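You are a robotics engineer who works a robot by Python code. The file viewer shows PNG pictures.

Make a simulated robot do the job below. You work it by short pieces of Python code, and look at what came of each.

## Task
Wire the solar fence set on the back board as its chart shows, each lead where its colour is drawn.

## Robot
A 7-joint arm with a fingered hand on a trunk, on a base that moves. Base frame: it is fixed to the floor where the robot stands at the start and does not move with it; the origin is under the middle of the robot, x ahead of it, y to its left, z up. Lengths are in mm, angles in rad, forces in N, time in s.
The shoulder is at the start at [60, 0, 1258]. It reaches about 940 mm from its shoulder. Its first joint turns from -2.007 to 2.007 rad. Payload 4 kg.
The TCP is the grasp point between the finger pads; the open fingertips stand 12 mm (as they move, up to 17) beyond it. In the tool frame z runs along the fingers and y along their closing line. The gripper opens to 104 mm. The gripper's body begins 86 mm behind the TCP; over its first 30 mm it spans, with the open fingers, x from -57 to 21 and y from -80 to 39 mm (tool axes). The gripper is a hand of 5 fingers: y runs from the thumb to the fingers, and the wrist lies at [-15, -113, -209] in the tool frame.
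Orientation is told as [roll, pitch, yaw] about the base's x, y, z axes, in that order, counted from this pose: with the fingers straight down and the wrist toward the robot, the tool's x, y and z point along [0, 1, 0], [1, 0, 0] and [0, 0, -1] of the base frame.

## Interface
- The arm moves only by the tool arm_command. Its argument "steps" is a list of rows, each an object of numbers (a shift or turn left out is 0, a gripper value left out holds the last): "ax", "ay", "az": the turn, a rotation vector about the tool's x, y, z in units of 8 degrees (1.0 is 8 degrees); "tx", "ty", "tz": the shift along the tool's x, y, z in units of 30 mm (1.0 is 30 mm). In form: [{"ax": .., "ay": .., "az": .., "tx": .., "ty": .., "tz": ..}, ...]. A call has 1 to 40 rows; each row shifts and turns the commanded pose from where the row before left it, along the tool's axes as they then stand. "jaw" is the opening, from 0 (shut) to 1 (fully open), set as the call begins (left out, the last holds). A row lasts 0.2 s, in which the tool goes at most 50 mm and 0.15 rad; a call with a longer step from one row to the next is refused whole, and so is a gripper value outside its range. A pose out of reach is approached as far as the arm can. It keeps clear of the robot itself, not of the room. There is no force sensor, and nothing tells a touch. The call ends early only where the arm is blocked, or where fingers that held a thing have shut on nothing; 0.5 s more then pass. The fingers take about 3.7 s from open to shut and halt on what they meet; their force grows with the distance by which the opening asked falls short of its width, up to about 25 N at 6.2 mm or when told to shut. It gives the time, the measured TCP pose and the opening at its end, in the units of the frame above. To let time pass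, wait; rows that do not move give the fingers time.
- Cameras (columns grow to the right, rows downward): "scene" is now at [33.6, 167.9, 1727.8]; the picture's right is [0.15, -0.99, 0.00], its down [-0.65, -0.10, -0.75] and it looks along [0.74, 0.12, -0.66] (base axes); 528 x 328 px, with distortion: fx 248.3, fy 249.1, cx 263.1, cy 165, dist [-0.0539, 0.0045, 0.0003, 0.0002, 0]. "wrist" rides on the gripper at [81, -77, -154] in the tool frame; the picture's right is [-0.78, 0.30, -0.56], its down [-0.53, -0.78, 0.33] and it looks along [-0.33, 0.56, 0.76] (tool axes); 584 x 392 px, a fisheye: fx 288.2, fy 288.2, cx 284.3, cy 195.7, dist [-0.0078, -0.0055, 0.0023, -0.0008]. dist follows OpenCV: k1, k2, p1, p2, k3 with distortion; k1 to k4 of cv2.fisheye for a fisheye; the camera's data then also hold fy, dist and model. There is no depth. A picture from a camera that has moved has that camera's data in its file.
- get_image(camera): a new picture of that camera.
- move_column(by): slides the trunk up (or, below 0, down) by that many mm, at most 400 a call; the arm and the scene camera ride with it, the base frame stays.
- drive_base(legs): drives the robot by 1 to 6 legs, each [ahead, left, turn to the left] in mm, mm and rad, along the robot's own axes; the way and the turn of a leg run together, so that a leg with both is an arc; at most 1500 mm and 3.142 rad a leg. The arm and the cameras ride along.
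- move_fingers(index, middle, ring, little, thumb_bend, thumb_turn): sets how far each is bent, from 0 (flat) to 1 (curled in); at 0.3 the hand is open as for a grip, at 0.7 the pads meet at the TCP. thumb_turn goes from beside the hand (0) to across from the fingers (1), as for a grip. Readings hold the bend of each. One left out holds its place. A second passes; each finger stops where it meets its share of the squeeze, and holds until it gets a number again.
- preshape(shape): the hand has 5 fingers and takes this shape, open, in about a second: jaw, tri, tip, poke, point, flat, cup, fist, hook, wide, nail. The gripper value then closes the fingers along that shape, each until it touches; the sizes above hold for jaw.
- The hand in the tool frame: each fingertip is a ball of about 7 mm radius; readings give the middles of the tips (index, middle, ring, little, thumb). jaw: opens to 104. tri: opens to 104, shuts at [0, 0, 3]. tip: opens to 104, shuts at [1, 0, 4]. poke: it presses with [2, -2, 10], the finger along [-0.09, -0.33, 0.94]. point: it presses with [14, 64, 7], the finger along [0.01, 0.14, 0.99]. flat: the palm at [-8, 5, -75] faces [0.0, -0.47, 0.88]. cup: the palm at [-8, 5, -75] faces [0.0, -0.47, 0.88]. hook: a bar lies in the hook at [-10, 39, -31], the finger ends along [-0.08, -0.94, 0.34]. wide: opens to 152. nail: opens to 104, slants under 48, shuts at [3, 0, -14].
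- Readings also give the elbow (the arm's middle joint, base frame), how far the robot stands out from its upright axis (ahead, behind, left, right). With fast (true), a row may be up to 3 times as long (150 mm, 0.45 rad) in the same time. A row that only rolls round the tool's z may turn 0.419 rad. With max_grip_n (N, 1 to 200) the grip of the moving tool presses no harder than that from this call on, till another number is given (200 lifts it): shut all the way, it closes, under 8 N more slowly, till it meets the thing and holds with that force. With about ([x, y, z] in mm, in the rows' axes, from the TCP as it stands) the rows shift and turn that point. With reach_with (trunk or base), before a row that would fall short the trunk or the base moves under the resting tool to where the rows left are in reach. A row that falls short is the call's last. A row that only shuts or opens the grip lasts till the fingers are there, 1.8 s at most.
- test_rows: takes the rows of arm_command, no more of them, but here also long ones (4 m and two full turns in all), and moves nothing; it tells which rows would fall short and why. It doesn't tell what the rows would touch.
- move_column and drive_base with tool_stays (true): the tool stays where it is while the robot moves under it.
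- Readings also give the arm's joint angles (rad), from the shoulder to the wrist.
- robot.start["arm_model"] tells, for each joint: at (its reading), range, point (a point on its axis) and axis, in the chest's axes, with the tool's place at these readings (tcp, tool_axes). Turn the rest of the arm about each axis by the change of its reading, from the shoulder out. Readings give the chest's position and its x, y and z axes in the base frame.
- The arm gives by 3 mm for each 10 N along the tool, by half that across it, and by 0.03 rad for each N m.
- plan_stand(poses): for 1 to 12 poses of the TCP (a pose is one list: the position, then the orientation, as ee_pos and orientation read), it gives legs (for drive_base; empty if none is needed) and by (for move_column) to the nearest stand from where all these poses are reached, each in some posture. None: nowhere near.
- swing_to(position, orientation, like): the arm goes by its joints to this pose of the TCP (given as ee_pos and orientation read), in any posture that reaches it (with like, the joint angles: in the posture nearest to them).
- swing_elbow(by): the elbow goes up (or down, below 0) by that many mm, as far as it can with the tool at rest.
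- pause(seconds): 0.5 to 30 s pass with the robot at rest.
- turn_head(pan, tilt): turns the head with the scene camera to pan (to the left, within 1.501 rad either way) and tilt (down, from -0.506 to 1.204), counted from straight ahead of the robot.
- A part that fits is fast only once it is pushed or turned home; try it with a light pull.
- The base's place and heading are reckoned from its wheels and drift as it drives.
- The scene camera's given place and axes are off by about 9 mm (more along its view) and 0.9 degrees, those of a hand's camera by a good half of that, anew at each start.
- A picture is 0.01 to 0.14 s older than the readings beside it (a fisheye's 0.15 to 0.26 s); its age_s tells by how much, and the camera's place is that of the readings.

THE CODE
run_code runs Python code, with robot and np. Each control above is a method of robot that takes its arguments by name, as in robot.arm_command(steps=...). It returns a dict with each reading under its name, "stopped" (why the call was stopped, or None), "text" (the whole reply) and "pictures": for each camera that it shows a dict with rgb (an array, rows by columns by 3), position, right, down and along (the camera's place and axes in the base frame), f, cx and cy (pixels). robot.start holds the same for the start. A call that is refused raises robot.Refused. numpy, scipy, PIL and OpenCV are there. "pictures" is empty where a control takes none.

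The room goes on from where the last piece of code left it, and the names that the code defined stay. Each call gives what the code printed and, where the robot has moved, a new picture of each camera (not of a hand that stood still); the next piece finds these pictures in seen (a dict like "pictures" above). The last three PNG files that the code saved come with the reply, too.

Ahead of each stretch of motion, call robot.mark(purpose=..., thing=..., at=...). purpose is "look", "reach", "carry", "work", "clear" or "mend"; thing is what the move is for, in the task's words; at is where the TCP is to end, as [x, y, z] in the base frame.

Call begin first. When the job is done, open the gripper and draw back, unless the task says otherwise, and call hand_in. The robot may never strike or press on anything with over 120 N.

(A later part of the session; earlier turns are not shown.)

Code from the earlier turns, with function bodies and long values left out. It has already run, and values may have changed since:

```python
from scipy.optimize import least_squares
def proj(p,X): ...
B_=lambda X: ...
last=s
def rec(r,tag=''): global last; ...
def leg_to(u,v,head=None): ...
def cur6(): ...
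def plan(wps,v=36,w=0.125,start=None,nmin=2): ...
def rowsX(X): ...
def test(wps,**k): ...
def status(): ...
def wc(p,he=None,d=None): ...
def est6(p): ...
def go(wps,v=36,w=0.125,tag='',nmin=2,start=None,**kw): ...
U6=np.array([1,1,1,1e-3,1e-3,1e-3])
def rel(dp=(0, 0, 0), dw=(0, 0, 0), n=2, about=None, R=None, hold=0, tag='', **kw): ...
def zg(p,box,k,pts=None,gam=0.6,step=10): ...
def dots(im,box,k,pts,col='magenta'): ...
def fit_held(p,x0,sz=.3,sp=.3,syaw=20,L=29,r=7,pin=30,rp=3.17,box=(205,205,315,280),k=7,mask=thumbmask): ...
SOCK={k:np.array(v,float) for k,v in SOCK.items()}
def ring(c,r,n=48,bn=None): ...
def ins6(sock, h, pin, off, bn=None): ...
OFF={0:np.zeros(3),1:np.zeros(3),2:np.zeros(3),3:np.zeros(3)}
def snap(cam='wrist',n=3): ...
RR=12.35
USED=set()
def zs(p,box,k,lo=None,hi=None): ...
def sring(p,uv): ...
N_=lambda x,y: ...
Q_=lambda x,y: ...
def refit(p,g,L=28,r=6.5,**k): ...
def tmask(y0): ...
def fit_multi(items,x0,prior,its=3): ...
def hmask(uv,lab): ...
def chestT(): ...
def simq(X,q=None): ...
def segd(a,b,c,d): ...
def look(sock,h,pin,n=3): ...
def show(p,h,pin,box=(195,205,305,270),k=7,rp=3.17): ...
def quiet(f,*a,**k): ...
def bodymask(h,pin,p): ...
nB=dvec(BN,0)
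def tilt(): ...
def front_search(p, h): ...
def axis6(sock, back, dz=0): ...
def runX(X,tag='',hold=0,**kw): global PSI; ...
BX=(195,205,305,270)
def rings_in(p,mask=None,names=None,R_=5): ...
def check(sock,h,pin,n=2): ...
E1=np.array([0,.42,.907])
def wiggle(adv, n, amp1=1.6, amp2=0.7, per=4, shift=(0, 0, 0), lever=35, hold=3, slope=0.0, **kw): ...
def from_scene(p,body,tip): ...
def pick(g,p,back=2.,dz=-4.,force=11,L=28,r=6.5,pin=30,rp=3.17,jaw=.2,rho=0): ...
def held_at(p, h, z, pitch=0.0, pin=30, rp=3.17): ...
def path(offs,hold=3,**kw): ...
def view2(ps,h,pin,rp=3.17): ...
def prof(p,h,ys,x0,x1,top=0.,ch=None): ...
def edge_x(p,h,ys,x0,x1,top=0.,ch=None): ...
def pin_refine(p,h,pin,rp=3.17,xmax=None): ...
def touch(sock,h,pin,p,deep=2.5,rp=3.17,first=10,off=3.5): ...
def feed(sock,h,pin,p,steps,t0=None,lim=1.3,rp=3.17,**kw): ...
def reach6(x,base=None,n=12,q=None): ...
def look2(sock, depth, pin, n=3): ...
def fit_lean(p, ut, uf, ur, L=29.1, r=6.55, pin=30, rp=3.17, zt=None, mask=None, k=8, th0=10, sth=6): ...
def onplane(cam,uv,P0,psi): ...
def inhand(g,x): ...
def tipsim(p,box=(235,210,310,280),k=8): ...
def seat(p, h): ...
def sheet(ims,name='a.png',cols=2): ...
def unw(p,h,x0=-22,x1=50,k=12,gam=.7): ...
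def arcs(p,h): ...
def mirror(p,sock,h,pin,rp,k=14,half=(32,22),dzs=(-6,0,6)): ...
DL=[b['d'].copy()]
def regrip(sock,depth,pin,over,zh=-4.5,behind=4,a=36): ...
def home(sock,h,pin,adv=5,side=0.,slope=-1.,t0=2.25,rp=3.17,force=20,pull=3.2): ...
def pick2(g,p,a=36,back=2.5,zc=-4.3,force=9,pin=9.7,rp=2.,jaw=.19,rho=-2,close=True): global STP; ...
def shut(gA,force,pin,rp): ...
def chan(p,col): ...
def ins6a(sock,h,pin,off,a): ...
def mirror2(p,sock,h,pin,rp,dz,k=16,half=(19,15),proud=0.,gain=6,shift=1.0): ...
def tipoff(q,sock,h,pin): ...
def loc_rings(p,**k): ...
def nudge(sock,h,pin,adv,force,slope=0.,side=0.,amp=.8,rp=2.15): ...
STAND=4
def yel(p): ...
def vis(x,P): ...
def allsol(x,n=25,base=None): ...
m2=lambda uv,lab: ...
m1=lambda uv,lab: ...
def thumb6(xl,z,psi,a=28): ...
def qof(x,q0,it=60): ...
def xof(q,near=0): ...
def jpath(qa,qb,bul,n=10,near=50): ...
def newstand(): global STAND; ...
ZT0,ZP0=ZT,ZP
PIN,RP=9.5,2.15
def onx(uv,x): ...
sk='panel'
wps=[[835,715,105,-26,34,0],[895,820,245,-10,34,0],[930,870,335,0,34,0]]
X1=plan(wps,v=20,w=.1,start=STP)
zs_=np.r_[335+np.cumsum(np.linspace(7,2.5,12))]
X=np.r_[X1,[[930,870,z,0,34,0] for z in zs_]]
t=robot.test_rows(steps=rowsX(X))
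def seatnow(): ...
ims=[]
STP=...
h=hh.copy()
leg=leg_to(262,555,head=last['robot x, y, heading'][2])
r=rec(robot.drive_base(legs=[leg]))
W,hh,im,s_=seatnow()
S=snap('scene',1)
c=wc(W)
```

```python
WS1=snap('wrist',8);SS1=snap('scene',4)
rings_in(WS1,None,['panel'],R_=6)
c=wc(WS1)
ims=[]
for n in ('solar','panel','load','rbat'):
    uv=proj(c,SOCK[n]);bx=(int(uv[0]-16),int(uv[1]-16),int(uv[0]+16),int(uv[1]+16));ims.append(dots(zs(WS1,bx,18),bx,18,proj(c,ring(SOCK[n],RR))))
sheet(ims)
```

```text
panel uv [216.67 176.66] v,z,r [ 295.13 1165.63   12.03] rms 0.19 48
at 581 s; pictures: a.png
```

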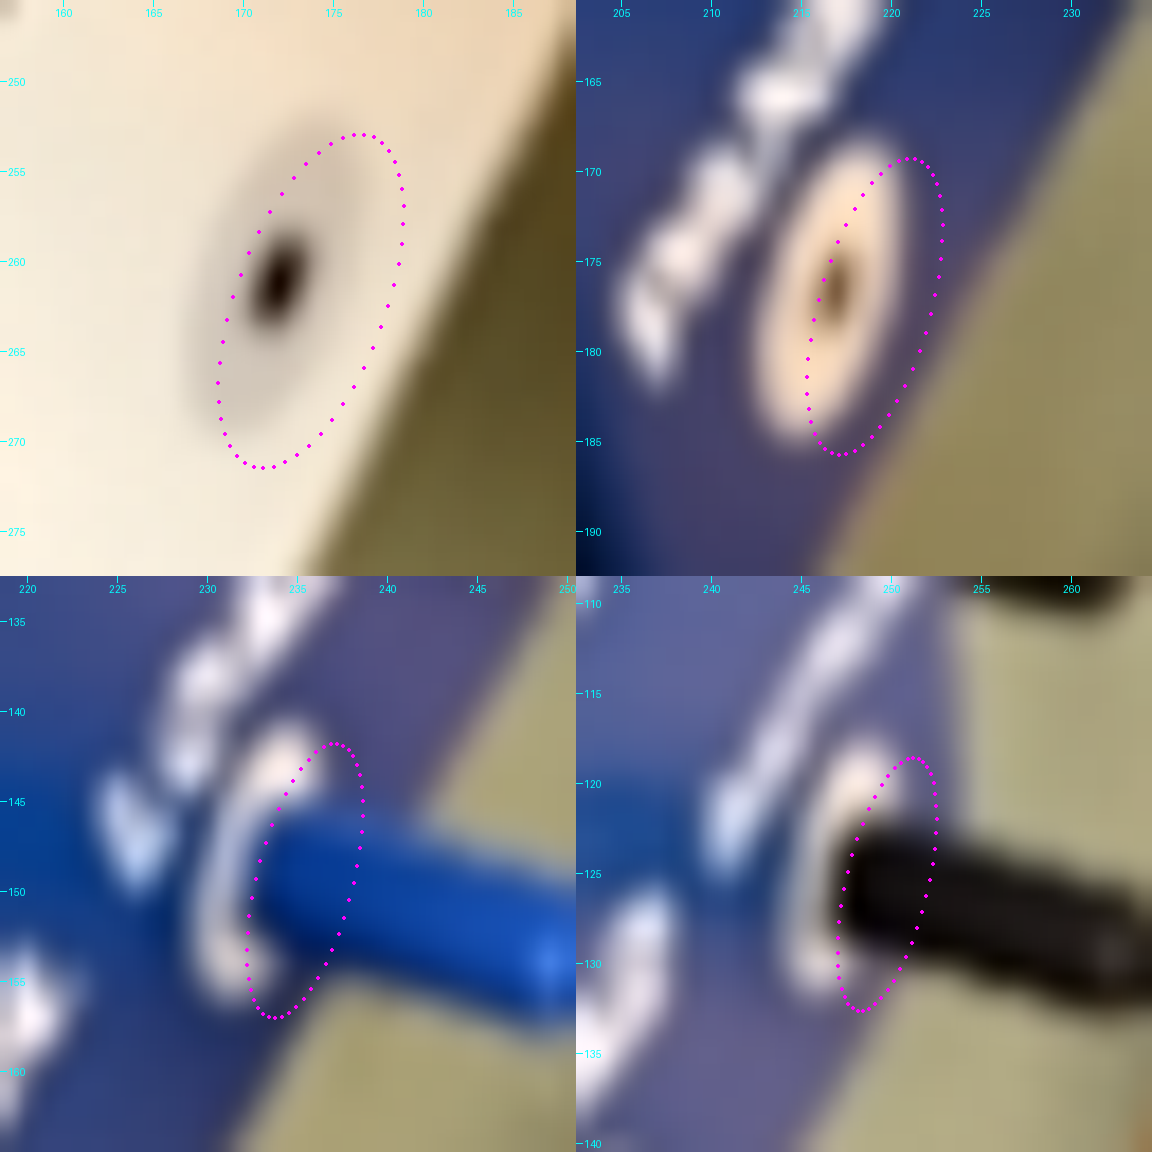

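```python
obs={'solar':np.array([171.9,261.0]),'panel':np.array([216.67,176.66]),'load':proj(c,SOCK['load'])+[-2.7,-1.0],'rbat':proj(c,SOCK['rbat'])+[-2.65,-.9]}
O0=OFF[STAND].copy()
def f_(x):
    OFF[STAND]=O0+x[:3];cc=wc(WS1,d=np.zeros(6))
    return np.concatenate([(proj(cc,SOCK[n]+([0,x[3],0] if n=='solar' else 0))-o)/.15 for n,o in obs.items()]+[x/[10,10,5,5]])
o=least_squares(f_,np.zeros(4));print(o.x.round(2),o.fun.round(1));OFF[STAND]=O0+o.x[:3];SOCK['solar']=SOCK['solar']+[0,o.x[3],0];DL[0]=np.zeros(6)
x0=est6(WS1);print(x0)
wps=[[980,428,1268,0,34,0],[992,422,1245,0,34,0],[997,405,1226,0,34,0],[1010,350,1192,1,35,0],[1024,291,1167,2,36,0]]
t=test(wps,v=14,w=.1,start=x0)
if 'would fall short' not in t['text']:
    go(wps,v=14,w=.1,start=x0,hold=3);STP=np.array(wps[-1],float)
S=snap('scene',3);W=snap('wrist',4)
hh,im=fit_held(W,h,L=29,r=6.55,pin=PIN,rp=RP,mask=hmask);seat(W,hh)
h,im2=held_at(W,hh,-8.8,pitch=4,pin=PIN,rp=RP)
p=look(sk,h,PIN,n=8)
sheet([im,zg(p,(150,185,305,275),6),mirror(p,sk,h,PIN,RP),zg(S,(220,130,380,260),5,gam=.9)])
```

```text
[-2.52  6.47 -7.13  0.01] [-0.3 -0.2  0.1 -0.7  0.6  0.6 -0.3  0.6 -0.3  0.6 -1.4  0. ]
[ 945.269  431.755 1301.175   -0.641   34.255   -0.084]
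19 rows: every row is in reach
fingertips at the last pose, as now bent (base frame): [[702.0, 810.0, 1164.0], [660.0, 797.0, 1206.0], [644.0, 788.0, 1203.0], [633.0, 782.0, 1200.0], [688.0, 830.0, 1165.0]]
t 588.4 pose [1025.2  290.8 1167.5    1.9   36.    -0.3] gap 10.1 q [0.318, 0.899, 0.14, 1.121, 2.046, -0.625, -0.908] elbow [ 579.  455. 1478.] chest [ 264.  548. 1260.]
   err [ 1.22 -0.21  0.5  -0.05  0.04 -0.29] tilt 2.11
held [ 4.41  1.16 -2.89 -1.8   0.81 28.29  6.38] rms 0.26 39 tip [28.4   0.41 -2.55]
seat -1.8 sep 23.7 along -1.3 skew 0.8
held [ 5.49 -1.5  -8.8  -0.29  4.   29.49  6.57] rms 0.24 39 tip [29.68 -1.62 -7.11]
panel uv [209.   228.83] v,z,r [ 291.97 1159.48   12.07] rms 0.17 48
d [-1.53 -1.1   0.54 -0.19 -2.28  0.4 ]
to face [26.6   2.08 -2.04 -2.12 -4.06  0.24] [0.4, 11.0, 3.8] [1.7, -12.7, 3.8]
-6 [186.4 216.7]
0 [180.7 214.5]
6 [174.8 212.3]
at 588 s; pictures: scene, wrist, a.png
```

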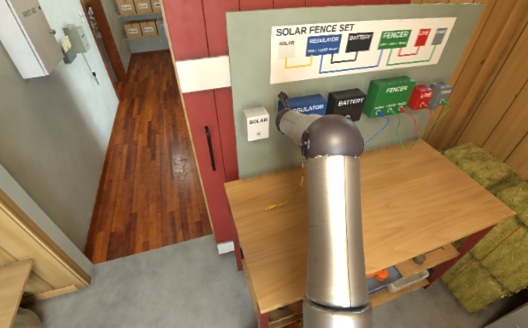

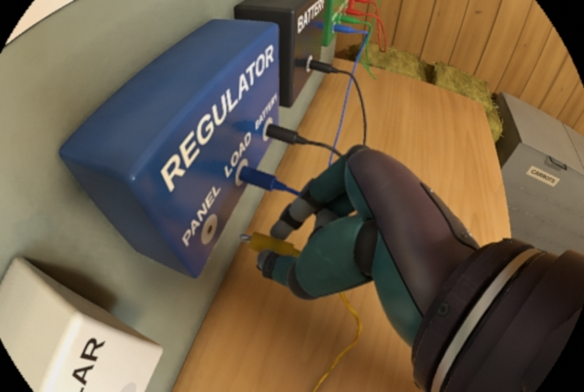

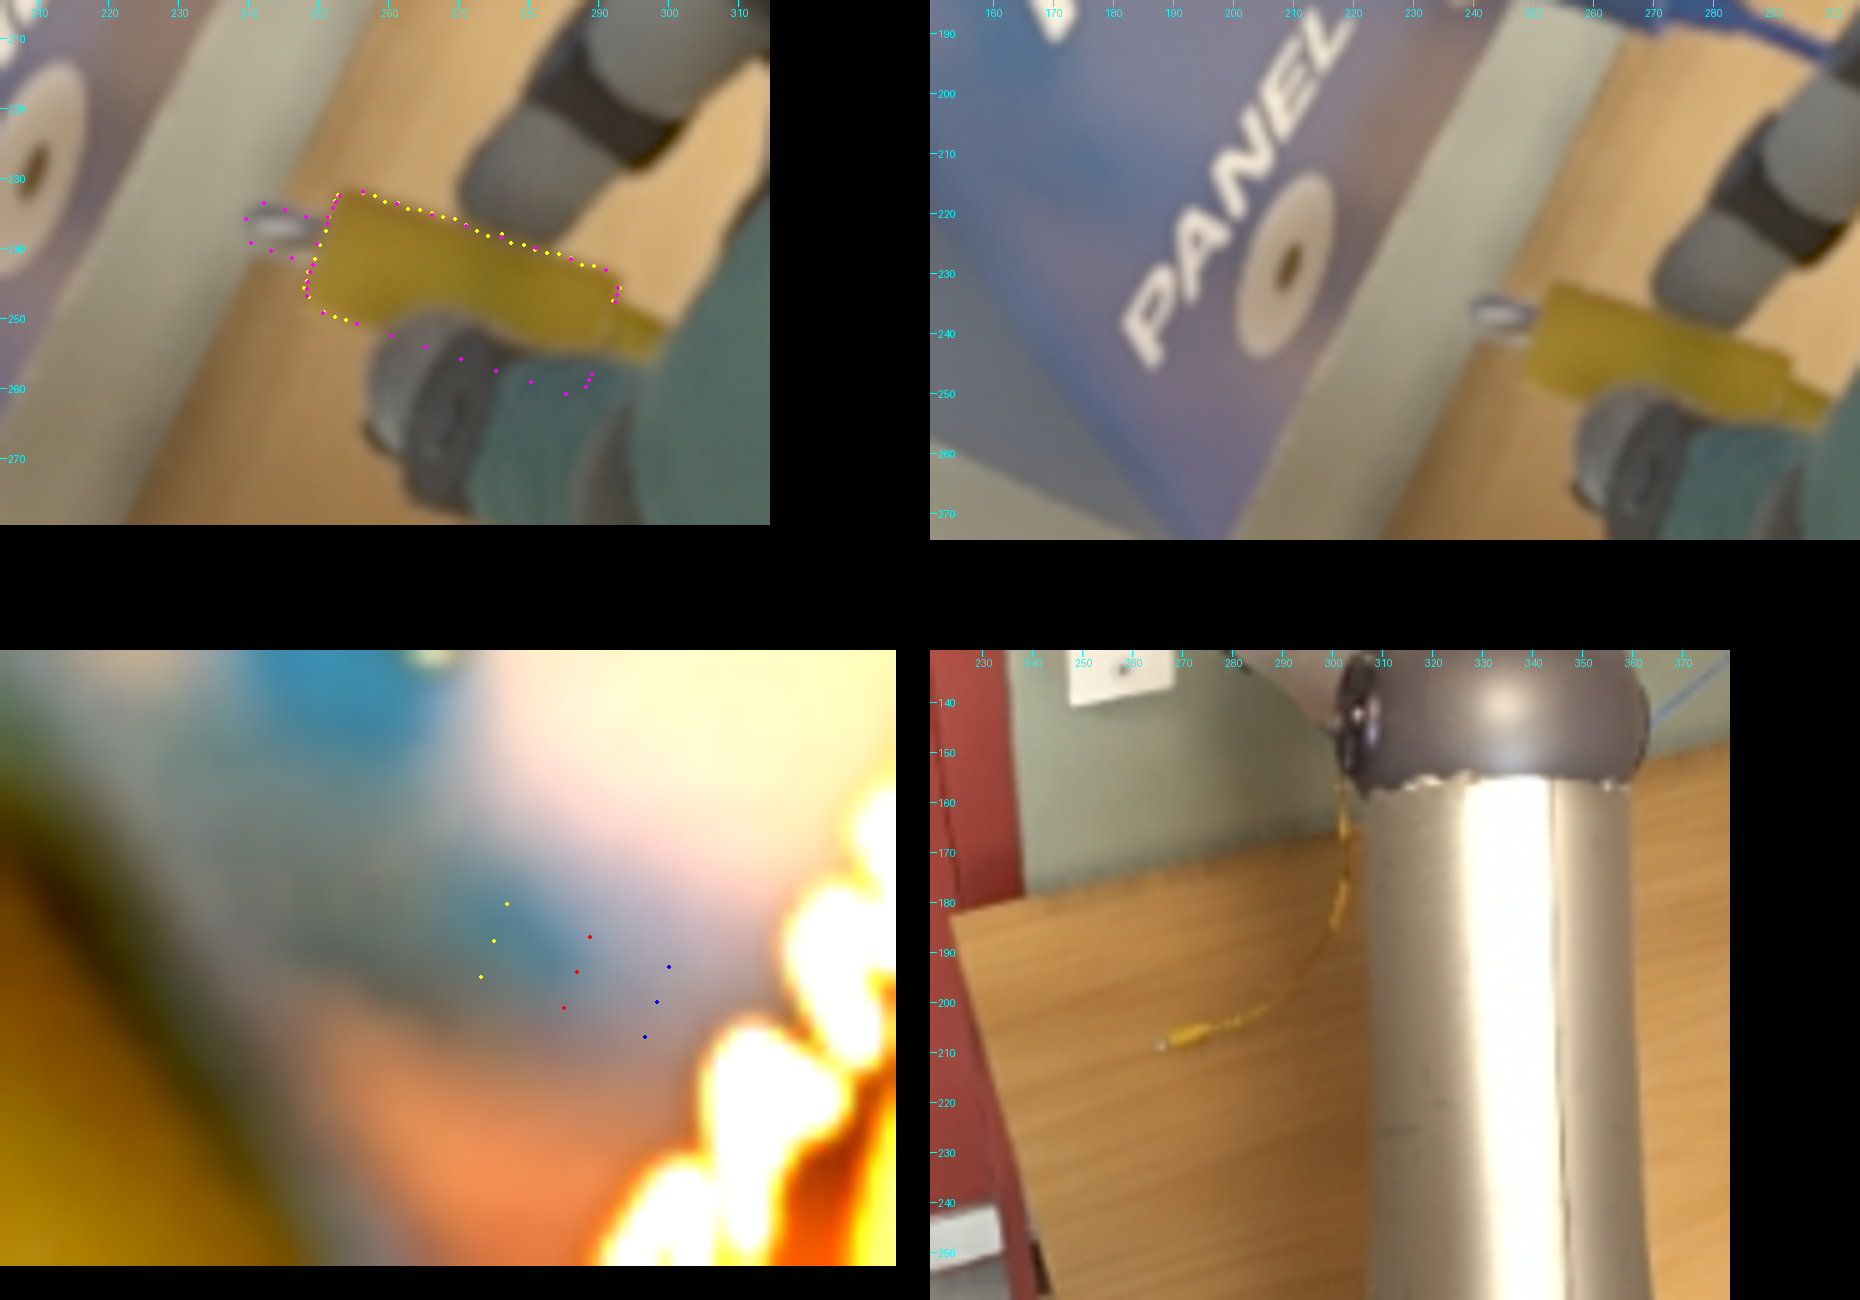

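```python
WS2=p
robot.mark(purpose='work',thing='yellow plug into PANEL socket',at=B_(ins6(SOCK[sk],h,PIN,-PIN)[:3]).round().tolist())
quiet(go,[ins6a(sk,h,PIN,11,34.5),ins6a(sk,h,PIN,4,33.5)],v=8,w=.05,start=est6(p),hold=3)
a=check(sk,h,PIN,6);T=tipoff(a,sk,h,PIN);print(a['d']/U6,est6(a))
view2([a],h,PIN,RP)
```

```text
t 590.1 to face [ 3.57 -2.12  0.8   0.09 -1.62 -0.48] slip -0.1 dy,dyaw [0.02 0.01] depth -3.67 tilt 2.16 10.1 [0.4, 11.0, 3.8] [1.7, -12.7, 3.8]
      in-picture offset 2.51
   tip vs socket [-3.33  2.14  0.01] across 1.94 along ray 0.91
[-1.581  0.534  0.485  0.06   0.763  0.22 ] [1047.223  293.296 1165.237   -0.212   33.623    0.482]
at 590 s; pictures: scene, wrist, a.png
```

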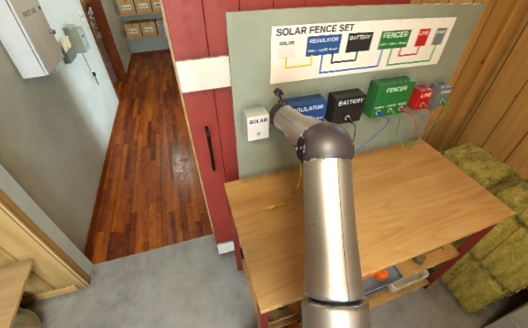

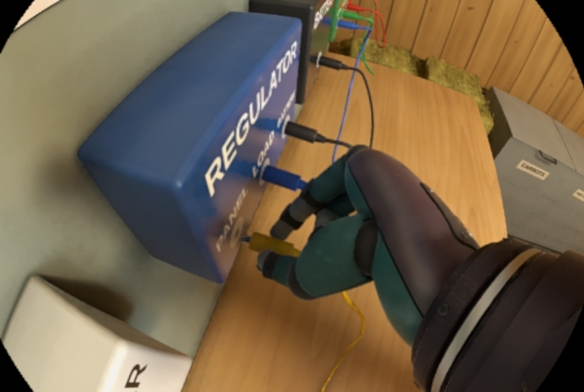

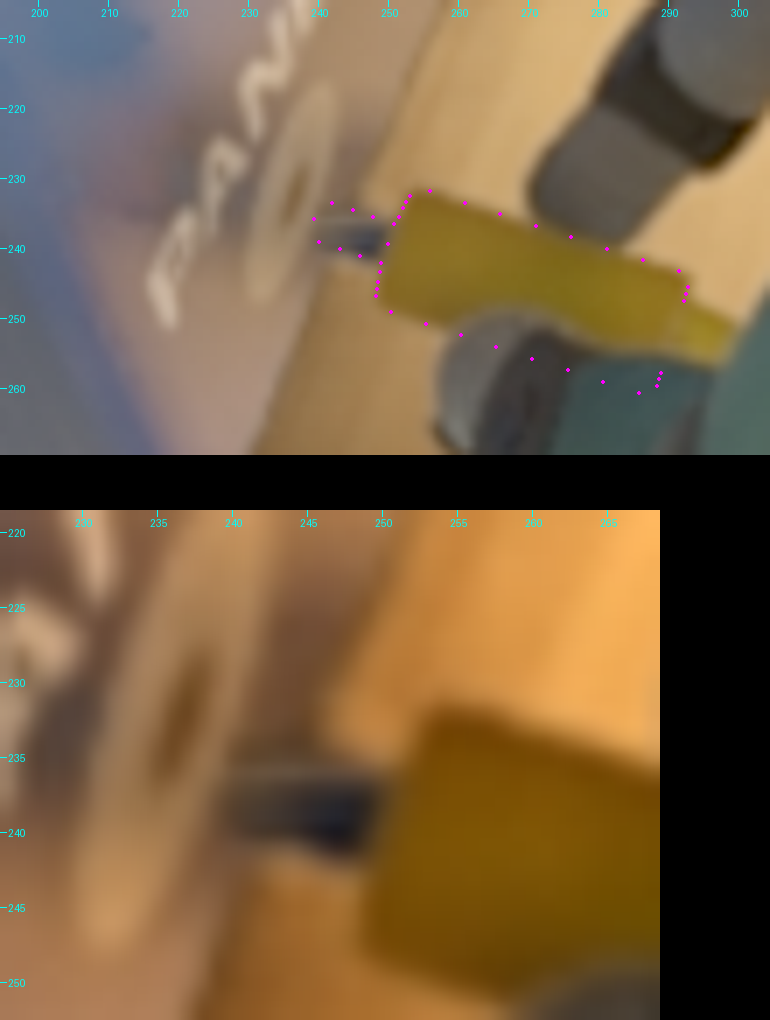

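```python
sh=np.r_[0.4*E1,0,0,0]
quiet(go,[ins6a(sk,h,PIN,2.8,33.5)+sh,ins6a(sk,h,PIN,1.2,33.3)+sh,ins6a(sk,h,PIN,-2.6,33)+sh],v=2.5,w=.05,start=est6(a),hold=3)
b=check(sk,h,PIN,6);T=tipoff(b,sk,h,PIN);seat(b,b['h']);print(b['d']/U6)
view2([a,b],h,PIN,RP)
```

```text
t 592.2 to face [-0.71  0.77 -0.4   0.23 -0.7   0.41] slip -0.44 dy,dyaw [-0.35  3.96] depth 0.26 tilt 2.02 7.1 [0.7, 11.8, 5.2] [1.7, -12.6, 3.5]
      in-picture offset -1.3
   tip vs socket [ 0.81 -0.95  0.77] across -1.18 along ray 0.3
seat -1.3 sep 24.5 along -0.9 skew 3.5
[-1.157 -0.522  1.73  -0.11   1.219 -2.499]
at 592 s; pictures: scene, wrist, a.png
```

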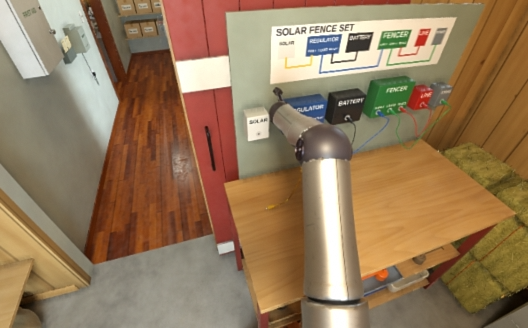

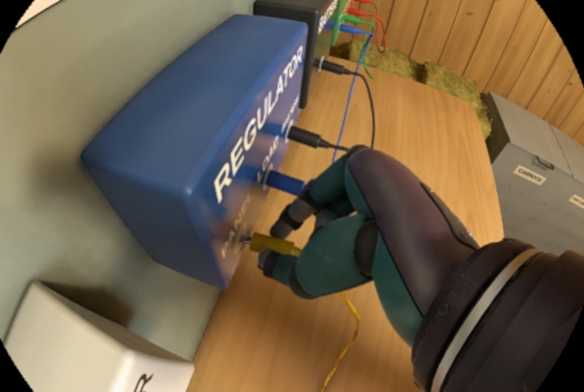

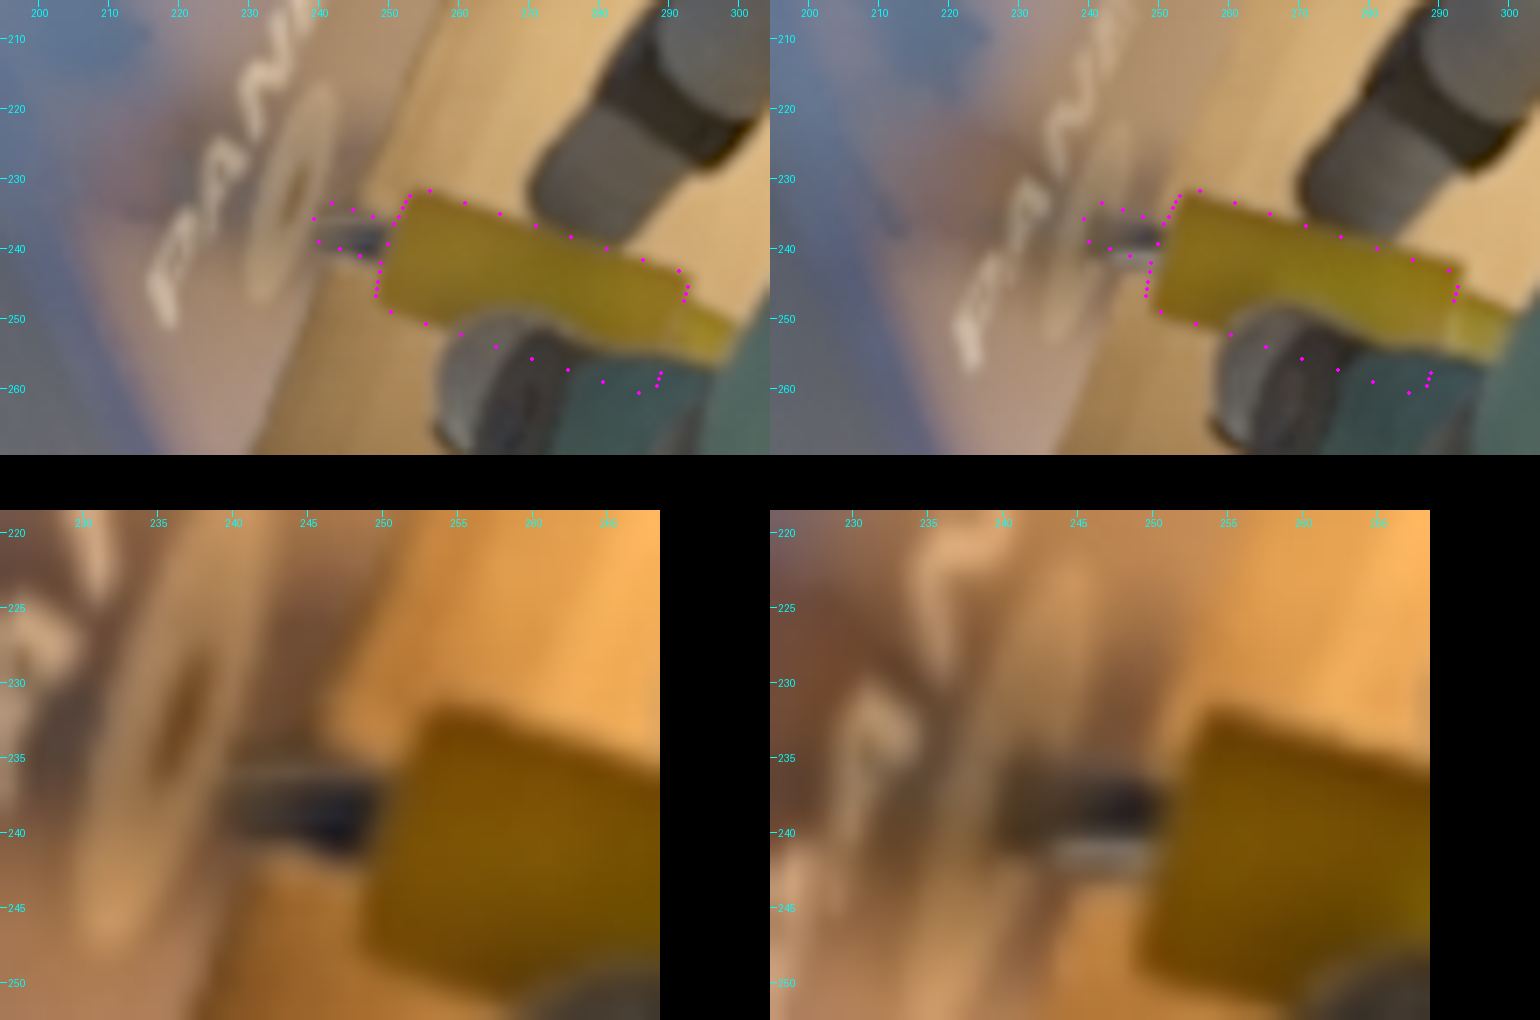

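```python
c1=nudge(sk,h,PIN,3.5,12,slope=0.2,side=1.3,rp=RP);tipoff(c1,sk,h,PIN);print(c1['d']/U6)
view2([b,c1],h,PIN,RP)
```

```text
t 593.7 to face [-3.17  0.09 -0.93 -0.15 -0.87  0.17] slip -1.06 dy,dyaw [-0.62  3.13] depth 2.11 tilt 1.53 7.0 [1.8, 10.5, 3.9] [1.3, -11.1, 3.3]
      in-picture offset -1.13
seat -2.1 sep 21.6 along -0.4 skew 0.9
   tip vs socket [ 3.31 -0.04  1.37] across -0.61 along ray 1.23
[-0.323 -0.007  1.997 -0.025  0.65  -0.787]
at 594 s; pictures: scene, wrist, a.png
```

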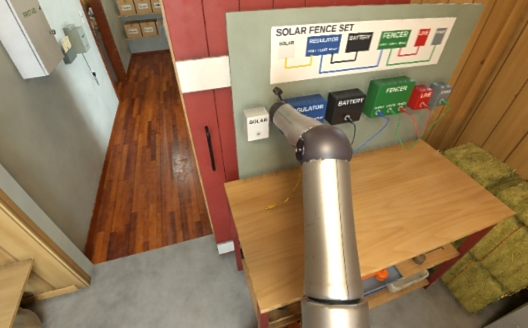

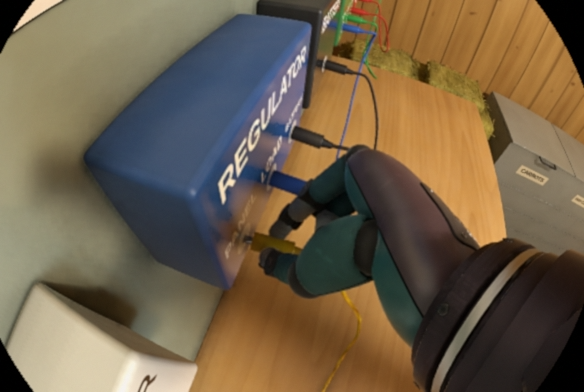

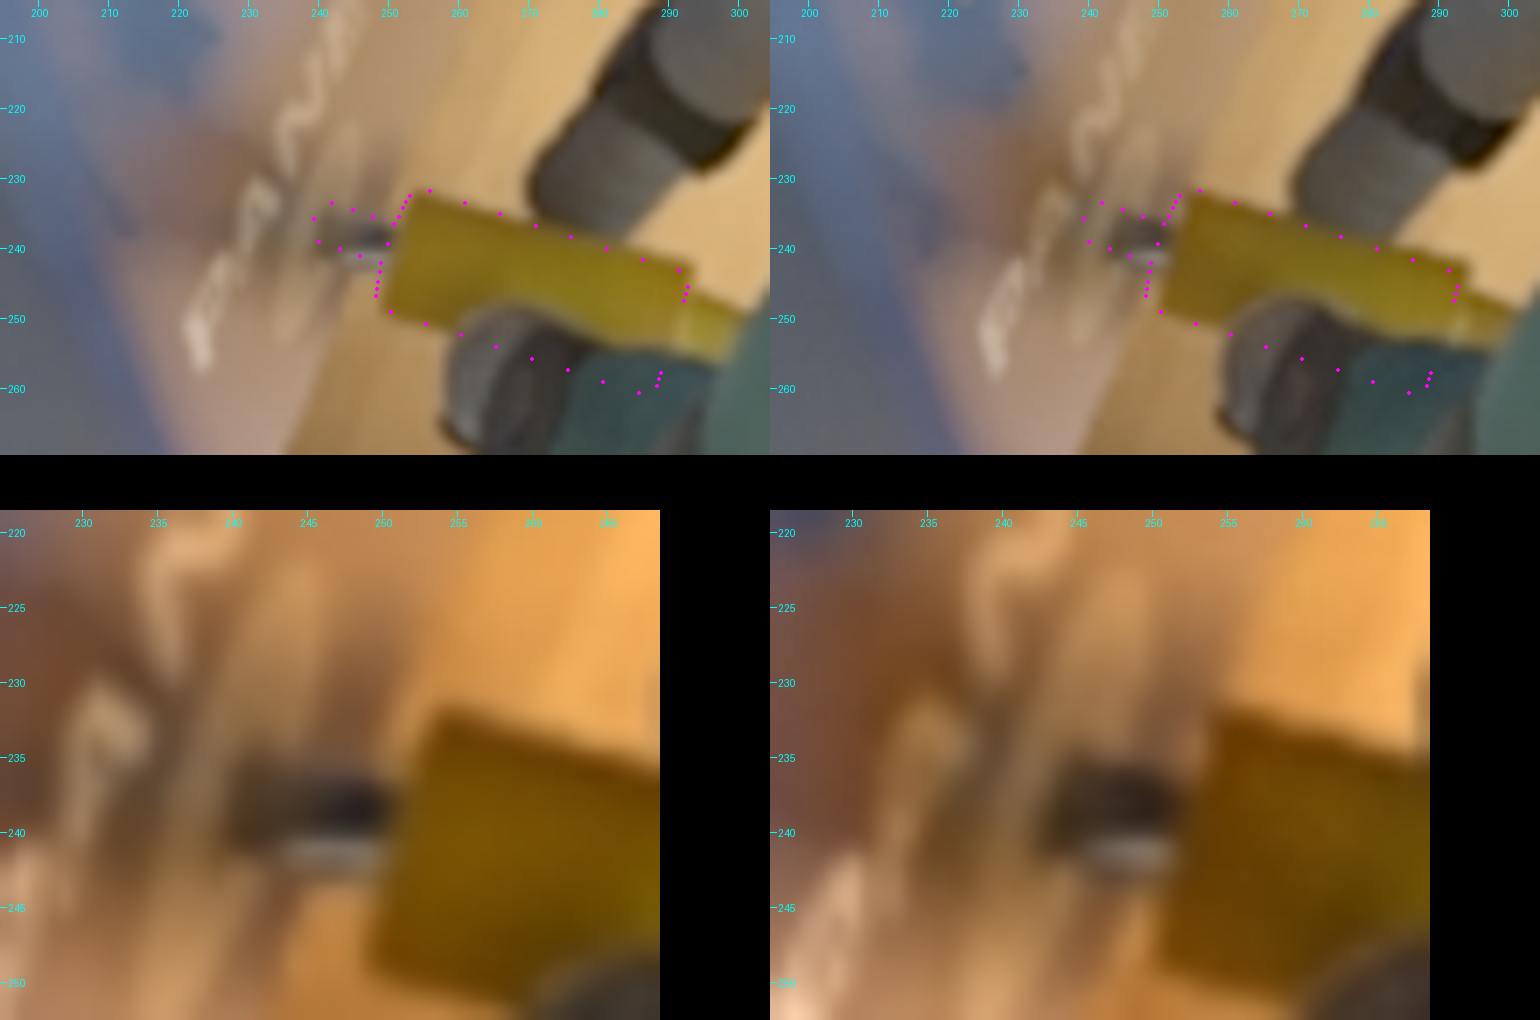

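```python
c2=nudge(sk,h,PIN,4.5,14,slope=0.0,side=1.6,amp=1.0,rp=RP);tipoff(c2,sk,h,PIN);print(c2['d']/U6)
view2([c1,c2],h,PIN,RP)
```

```text
t 594.9 to face [-5.08  0.26  0.49  0.31 -0.68  0.3 ] slip -1.51 dy,dyaw [-0.9   3.88] depth 3.57 tilt 0.53 7.0 [2.8, 11.0, 4.0] [1.7, -9.9, 2.9]
      in-picture offset -0.93
seat -3.9 sep 21.0 along 0.7 skew -0.6
   tip vs socket [ 5.18 -0.47 -0.13] across -0.37 along ray -0.32
[-0.622 -0.438  1.171 -0.1    0.703 -0.392]
at 595 s; pictures: scene, wrist, a.png
```

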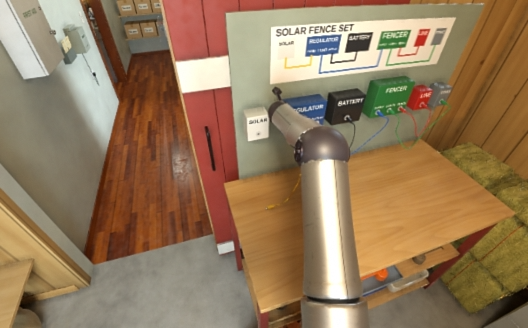

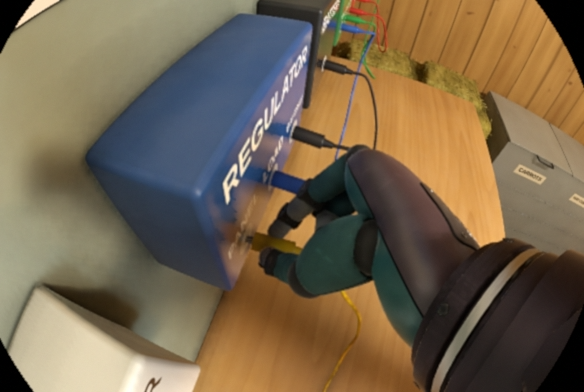

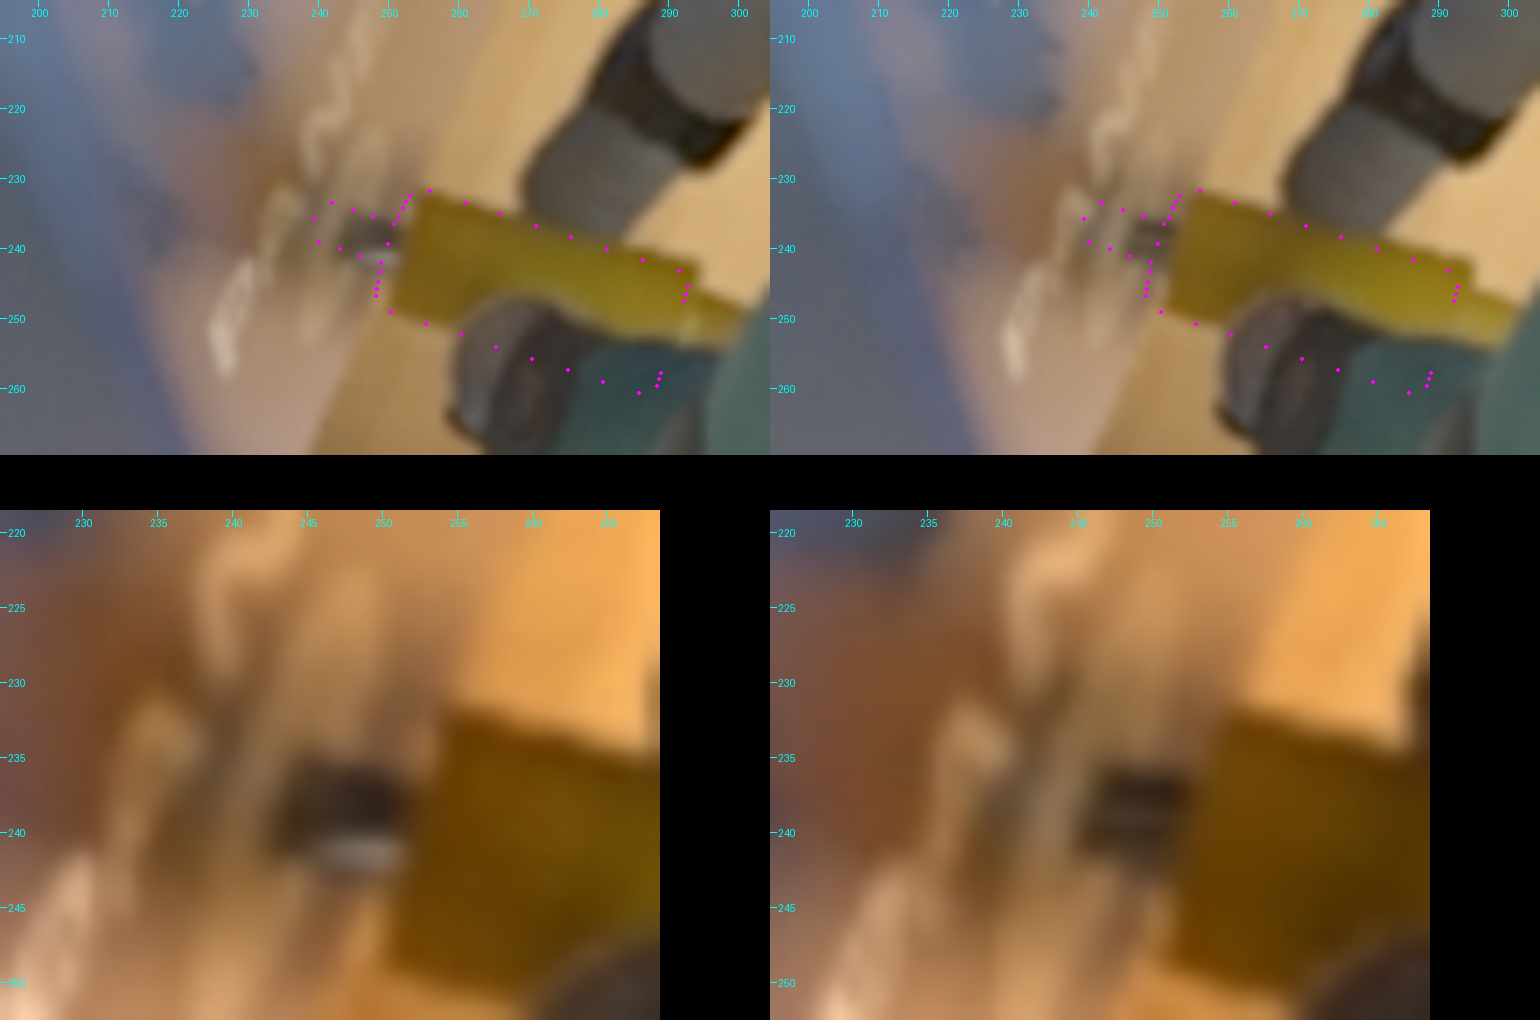

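```python
c3=nudge(sk,h,PIN,2.5,15,slope=0.6,side=2.0,amp=1.0,rp=RP);tipoff(c3,sk,h,PIN);print(c3['d']/U6)
view2([c2,c3],h,PIN,RP)
```

```text
t 596.2 to face [-7.01  0.13  1.03  0.28 -0.63  0.33] slip -1.65 dy,dyaw [-1.1   2.32] depth 5.37 tilt 0.19 7.4 [2.8, 11.0, 4.0] [2.5, -9.9, 1.1]
      in-picture offset -0.76
seat -3.7 sep 21.1 along 0.5 skew -2.9
   tip vs socket [ 7.11 -0.32 -0.69] across -0.0 along ray -0.77
[-0.622 -0.438  1.171 -0.1    0.703 -0.392]
at 596 s; pictures: scene, wrist, a.png
```

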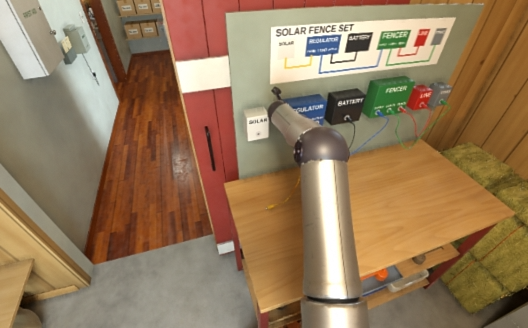

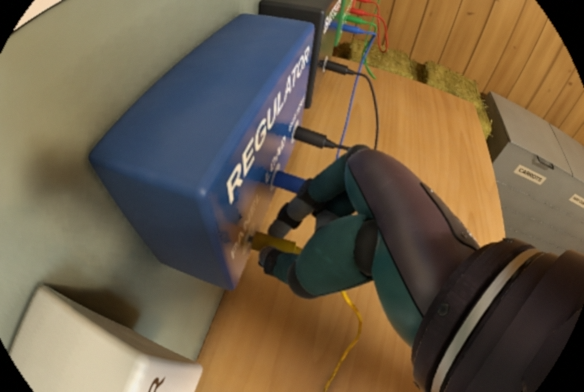

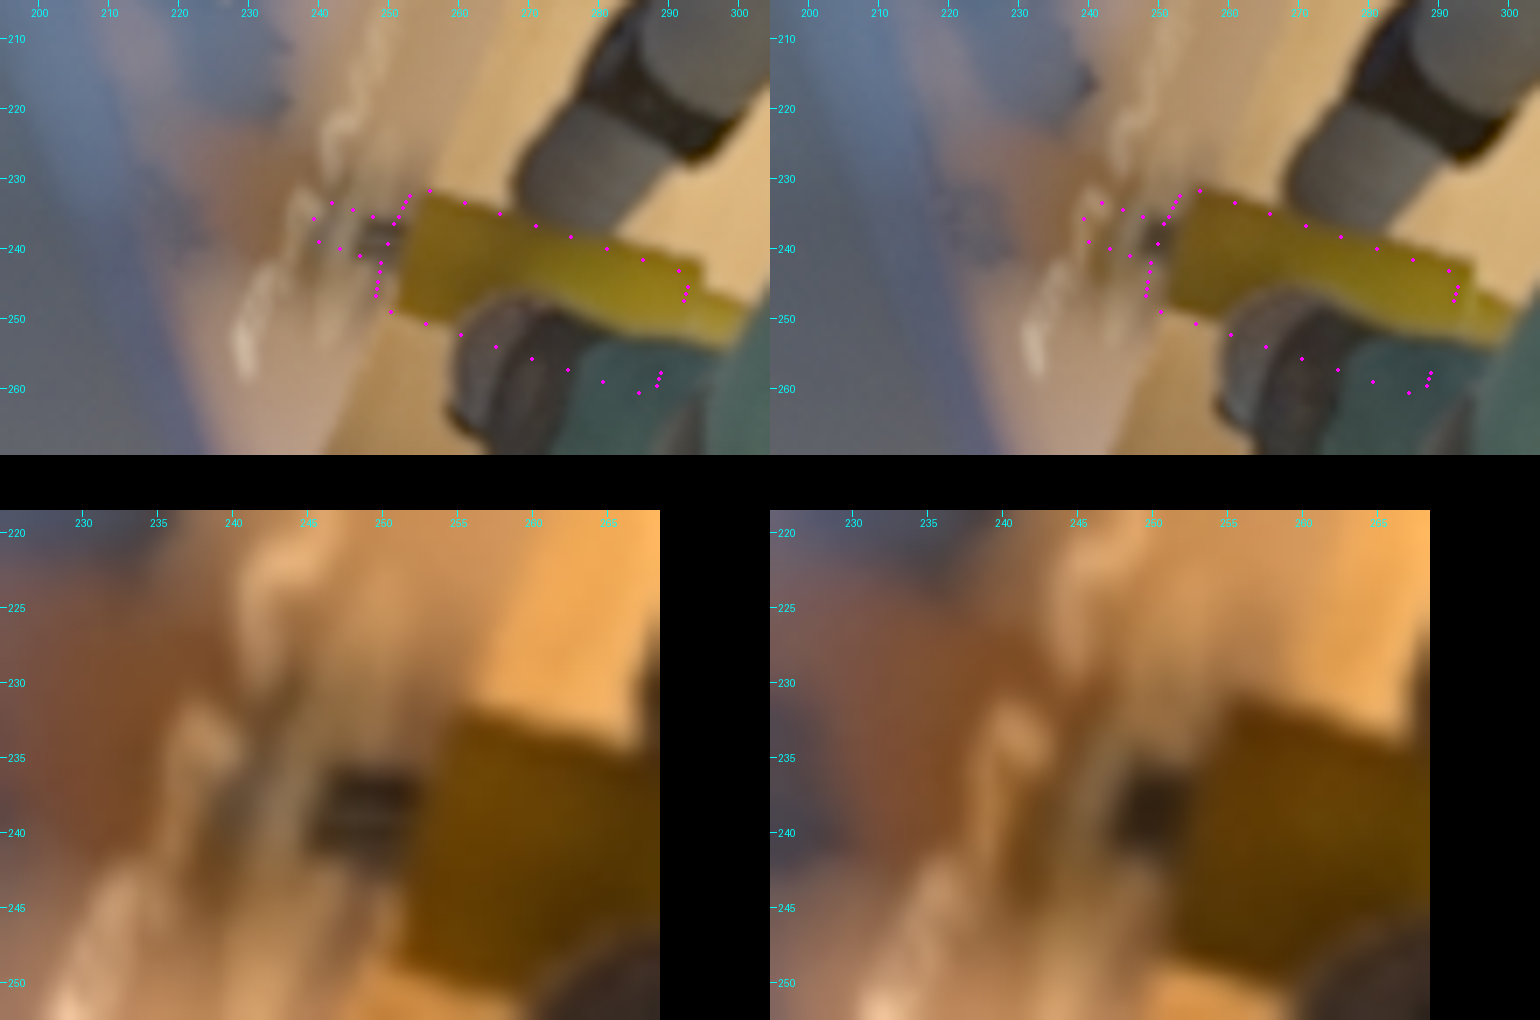

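```python
c4=nudge(sk,h,PIN,4.0,17,slope=0.5,side=1.5,amp=1.0,rp=RP);tipoff(c4,sk,h,PIN);print(c4['d']/U6)
view2([c3,c4],h,PIN,RP)
```

```text
t 597.6 to face [-10.81  -1.17  -1.34   0.13  -0.67   0.49] slip -2.12 dy,dyaw [-0.85 -0.19] depth 8.69 tilt 0.25 7.1 [0.1, 11.1, 4.6] [2.5, -9.9, 1.1]
      in-picture offset -0.29
seat -2.9 sep 21.4 along 0.0 skew 0.0
   tip vs socket [10.91  1.03  1.7 ] across 0.22 along ray 1.97
[-0.622 -0.438  1.171 -0.1    0.703 -0.392]
at 598 s; pictures: scene, wrist, a.png
```

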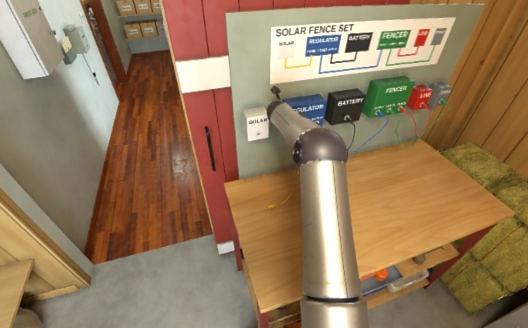

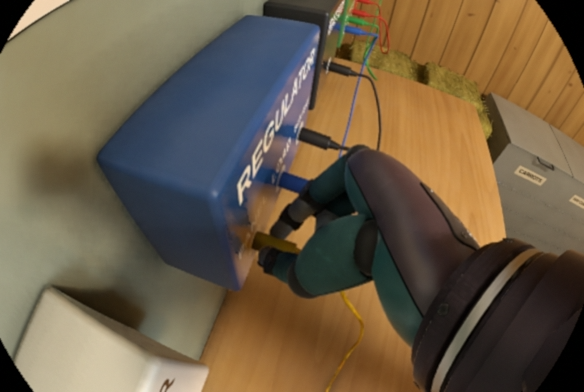

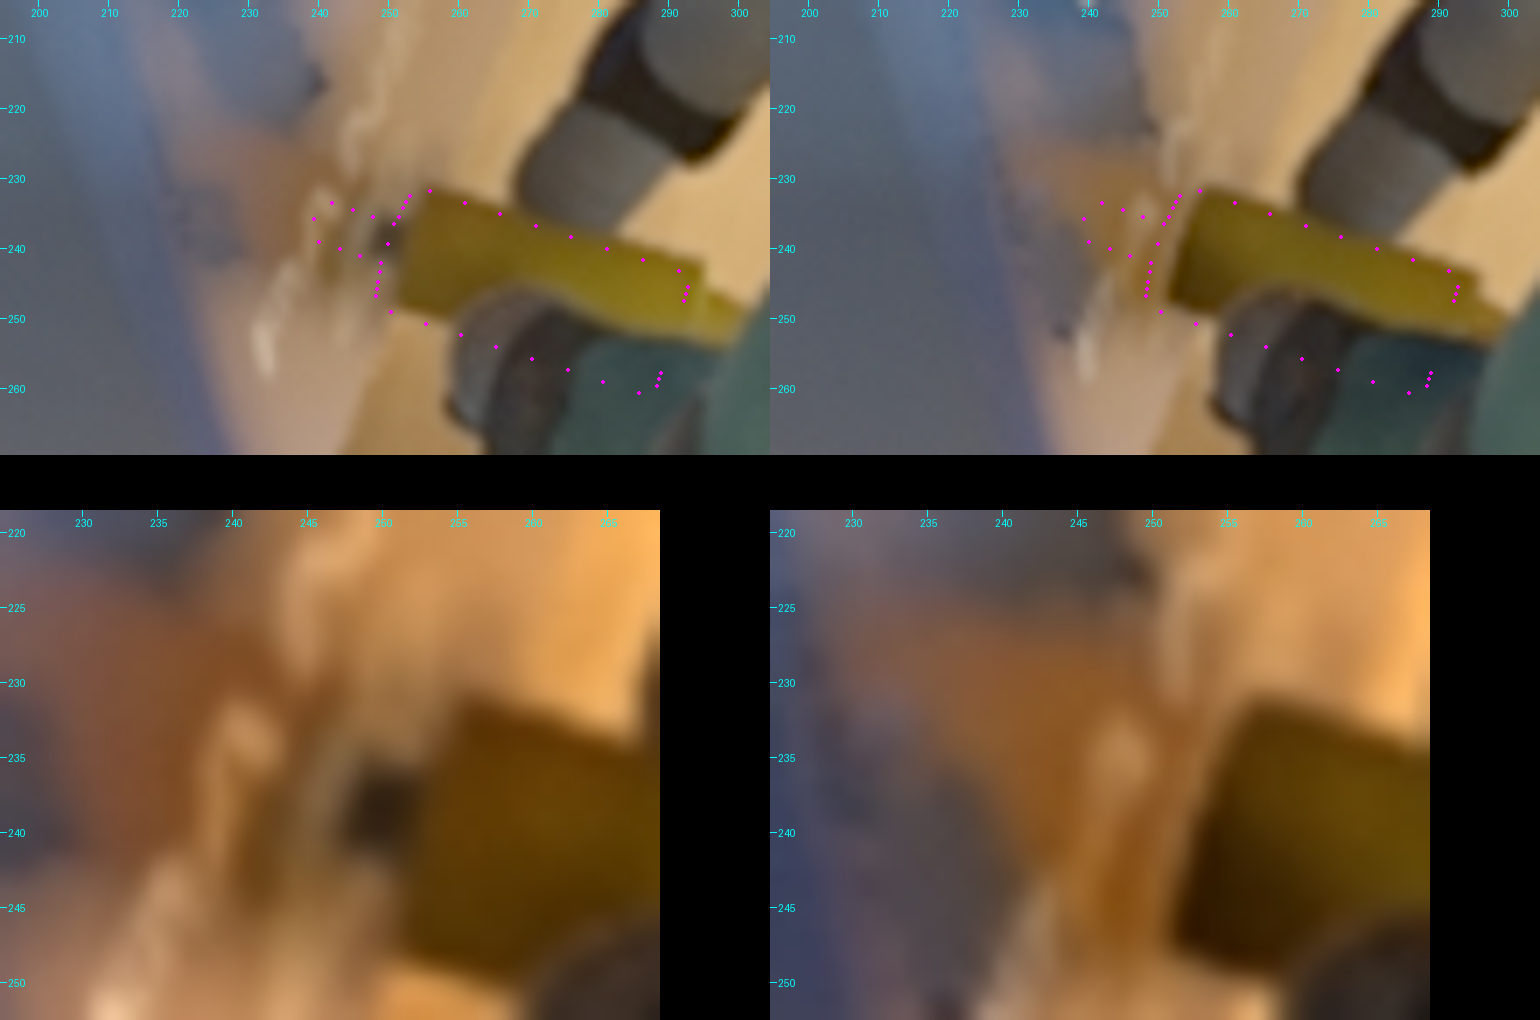

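```python
USED.add('panel')
wiggle(3.2,4,amp1=.8,amp2=.4,shift=[0,.3,0],slope=-.8,hold=2,max_grip_n=19);a=check(sk,h,PIN,3)
b=None
if 2.17-tilt()>2.0:
    back=(2.17-tilt())*3.2+4.5;print(back)
    quiet(rel,-nB*back+[0,-3.5,.5],n=3,hold=3);b=check(sk,h,PIN,3)
bx=(232,215,287,260);ps=[p for p in (a,b) if p is not None]
sheet([show(p,h,PIN,box=BX,rp=RP) for p in ps]+[zs(p,bx,14) for p in ps])
```

```text
t 599.1 to face [-12.44  -1.79  -1.43   0.31  -0.6    0.12] slip -3.26 dy,dyaw [-1.08  0.14] depth 9.18 tilt -0.56 7.8 [1.1, 12.0, 4.0] [0.4, -9.0, 2.5]
      in-picture offset 0.05
13.22093500931301
t 600.4 to face [-9.78 -2.22 -0.82 -0.21 -1.06  0.09] slip 3.38 dy,dyaw [-1.17 -3.17] depth 13.17 tilt 2.33 7.6 [1.0, 11.1, 3.8] [2.2, -10.0, 2.2]
      in-picture offset 0.67
at 600 s; pictures: scene, wrist, a.png
```

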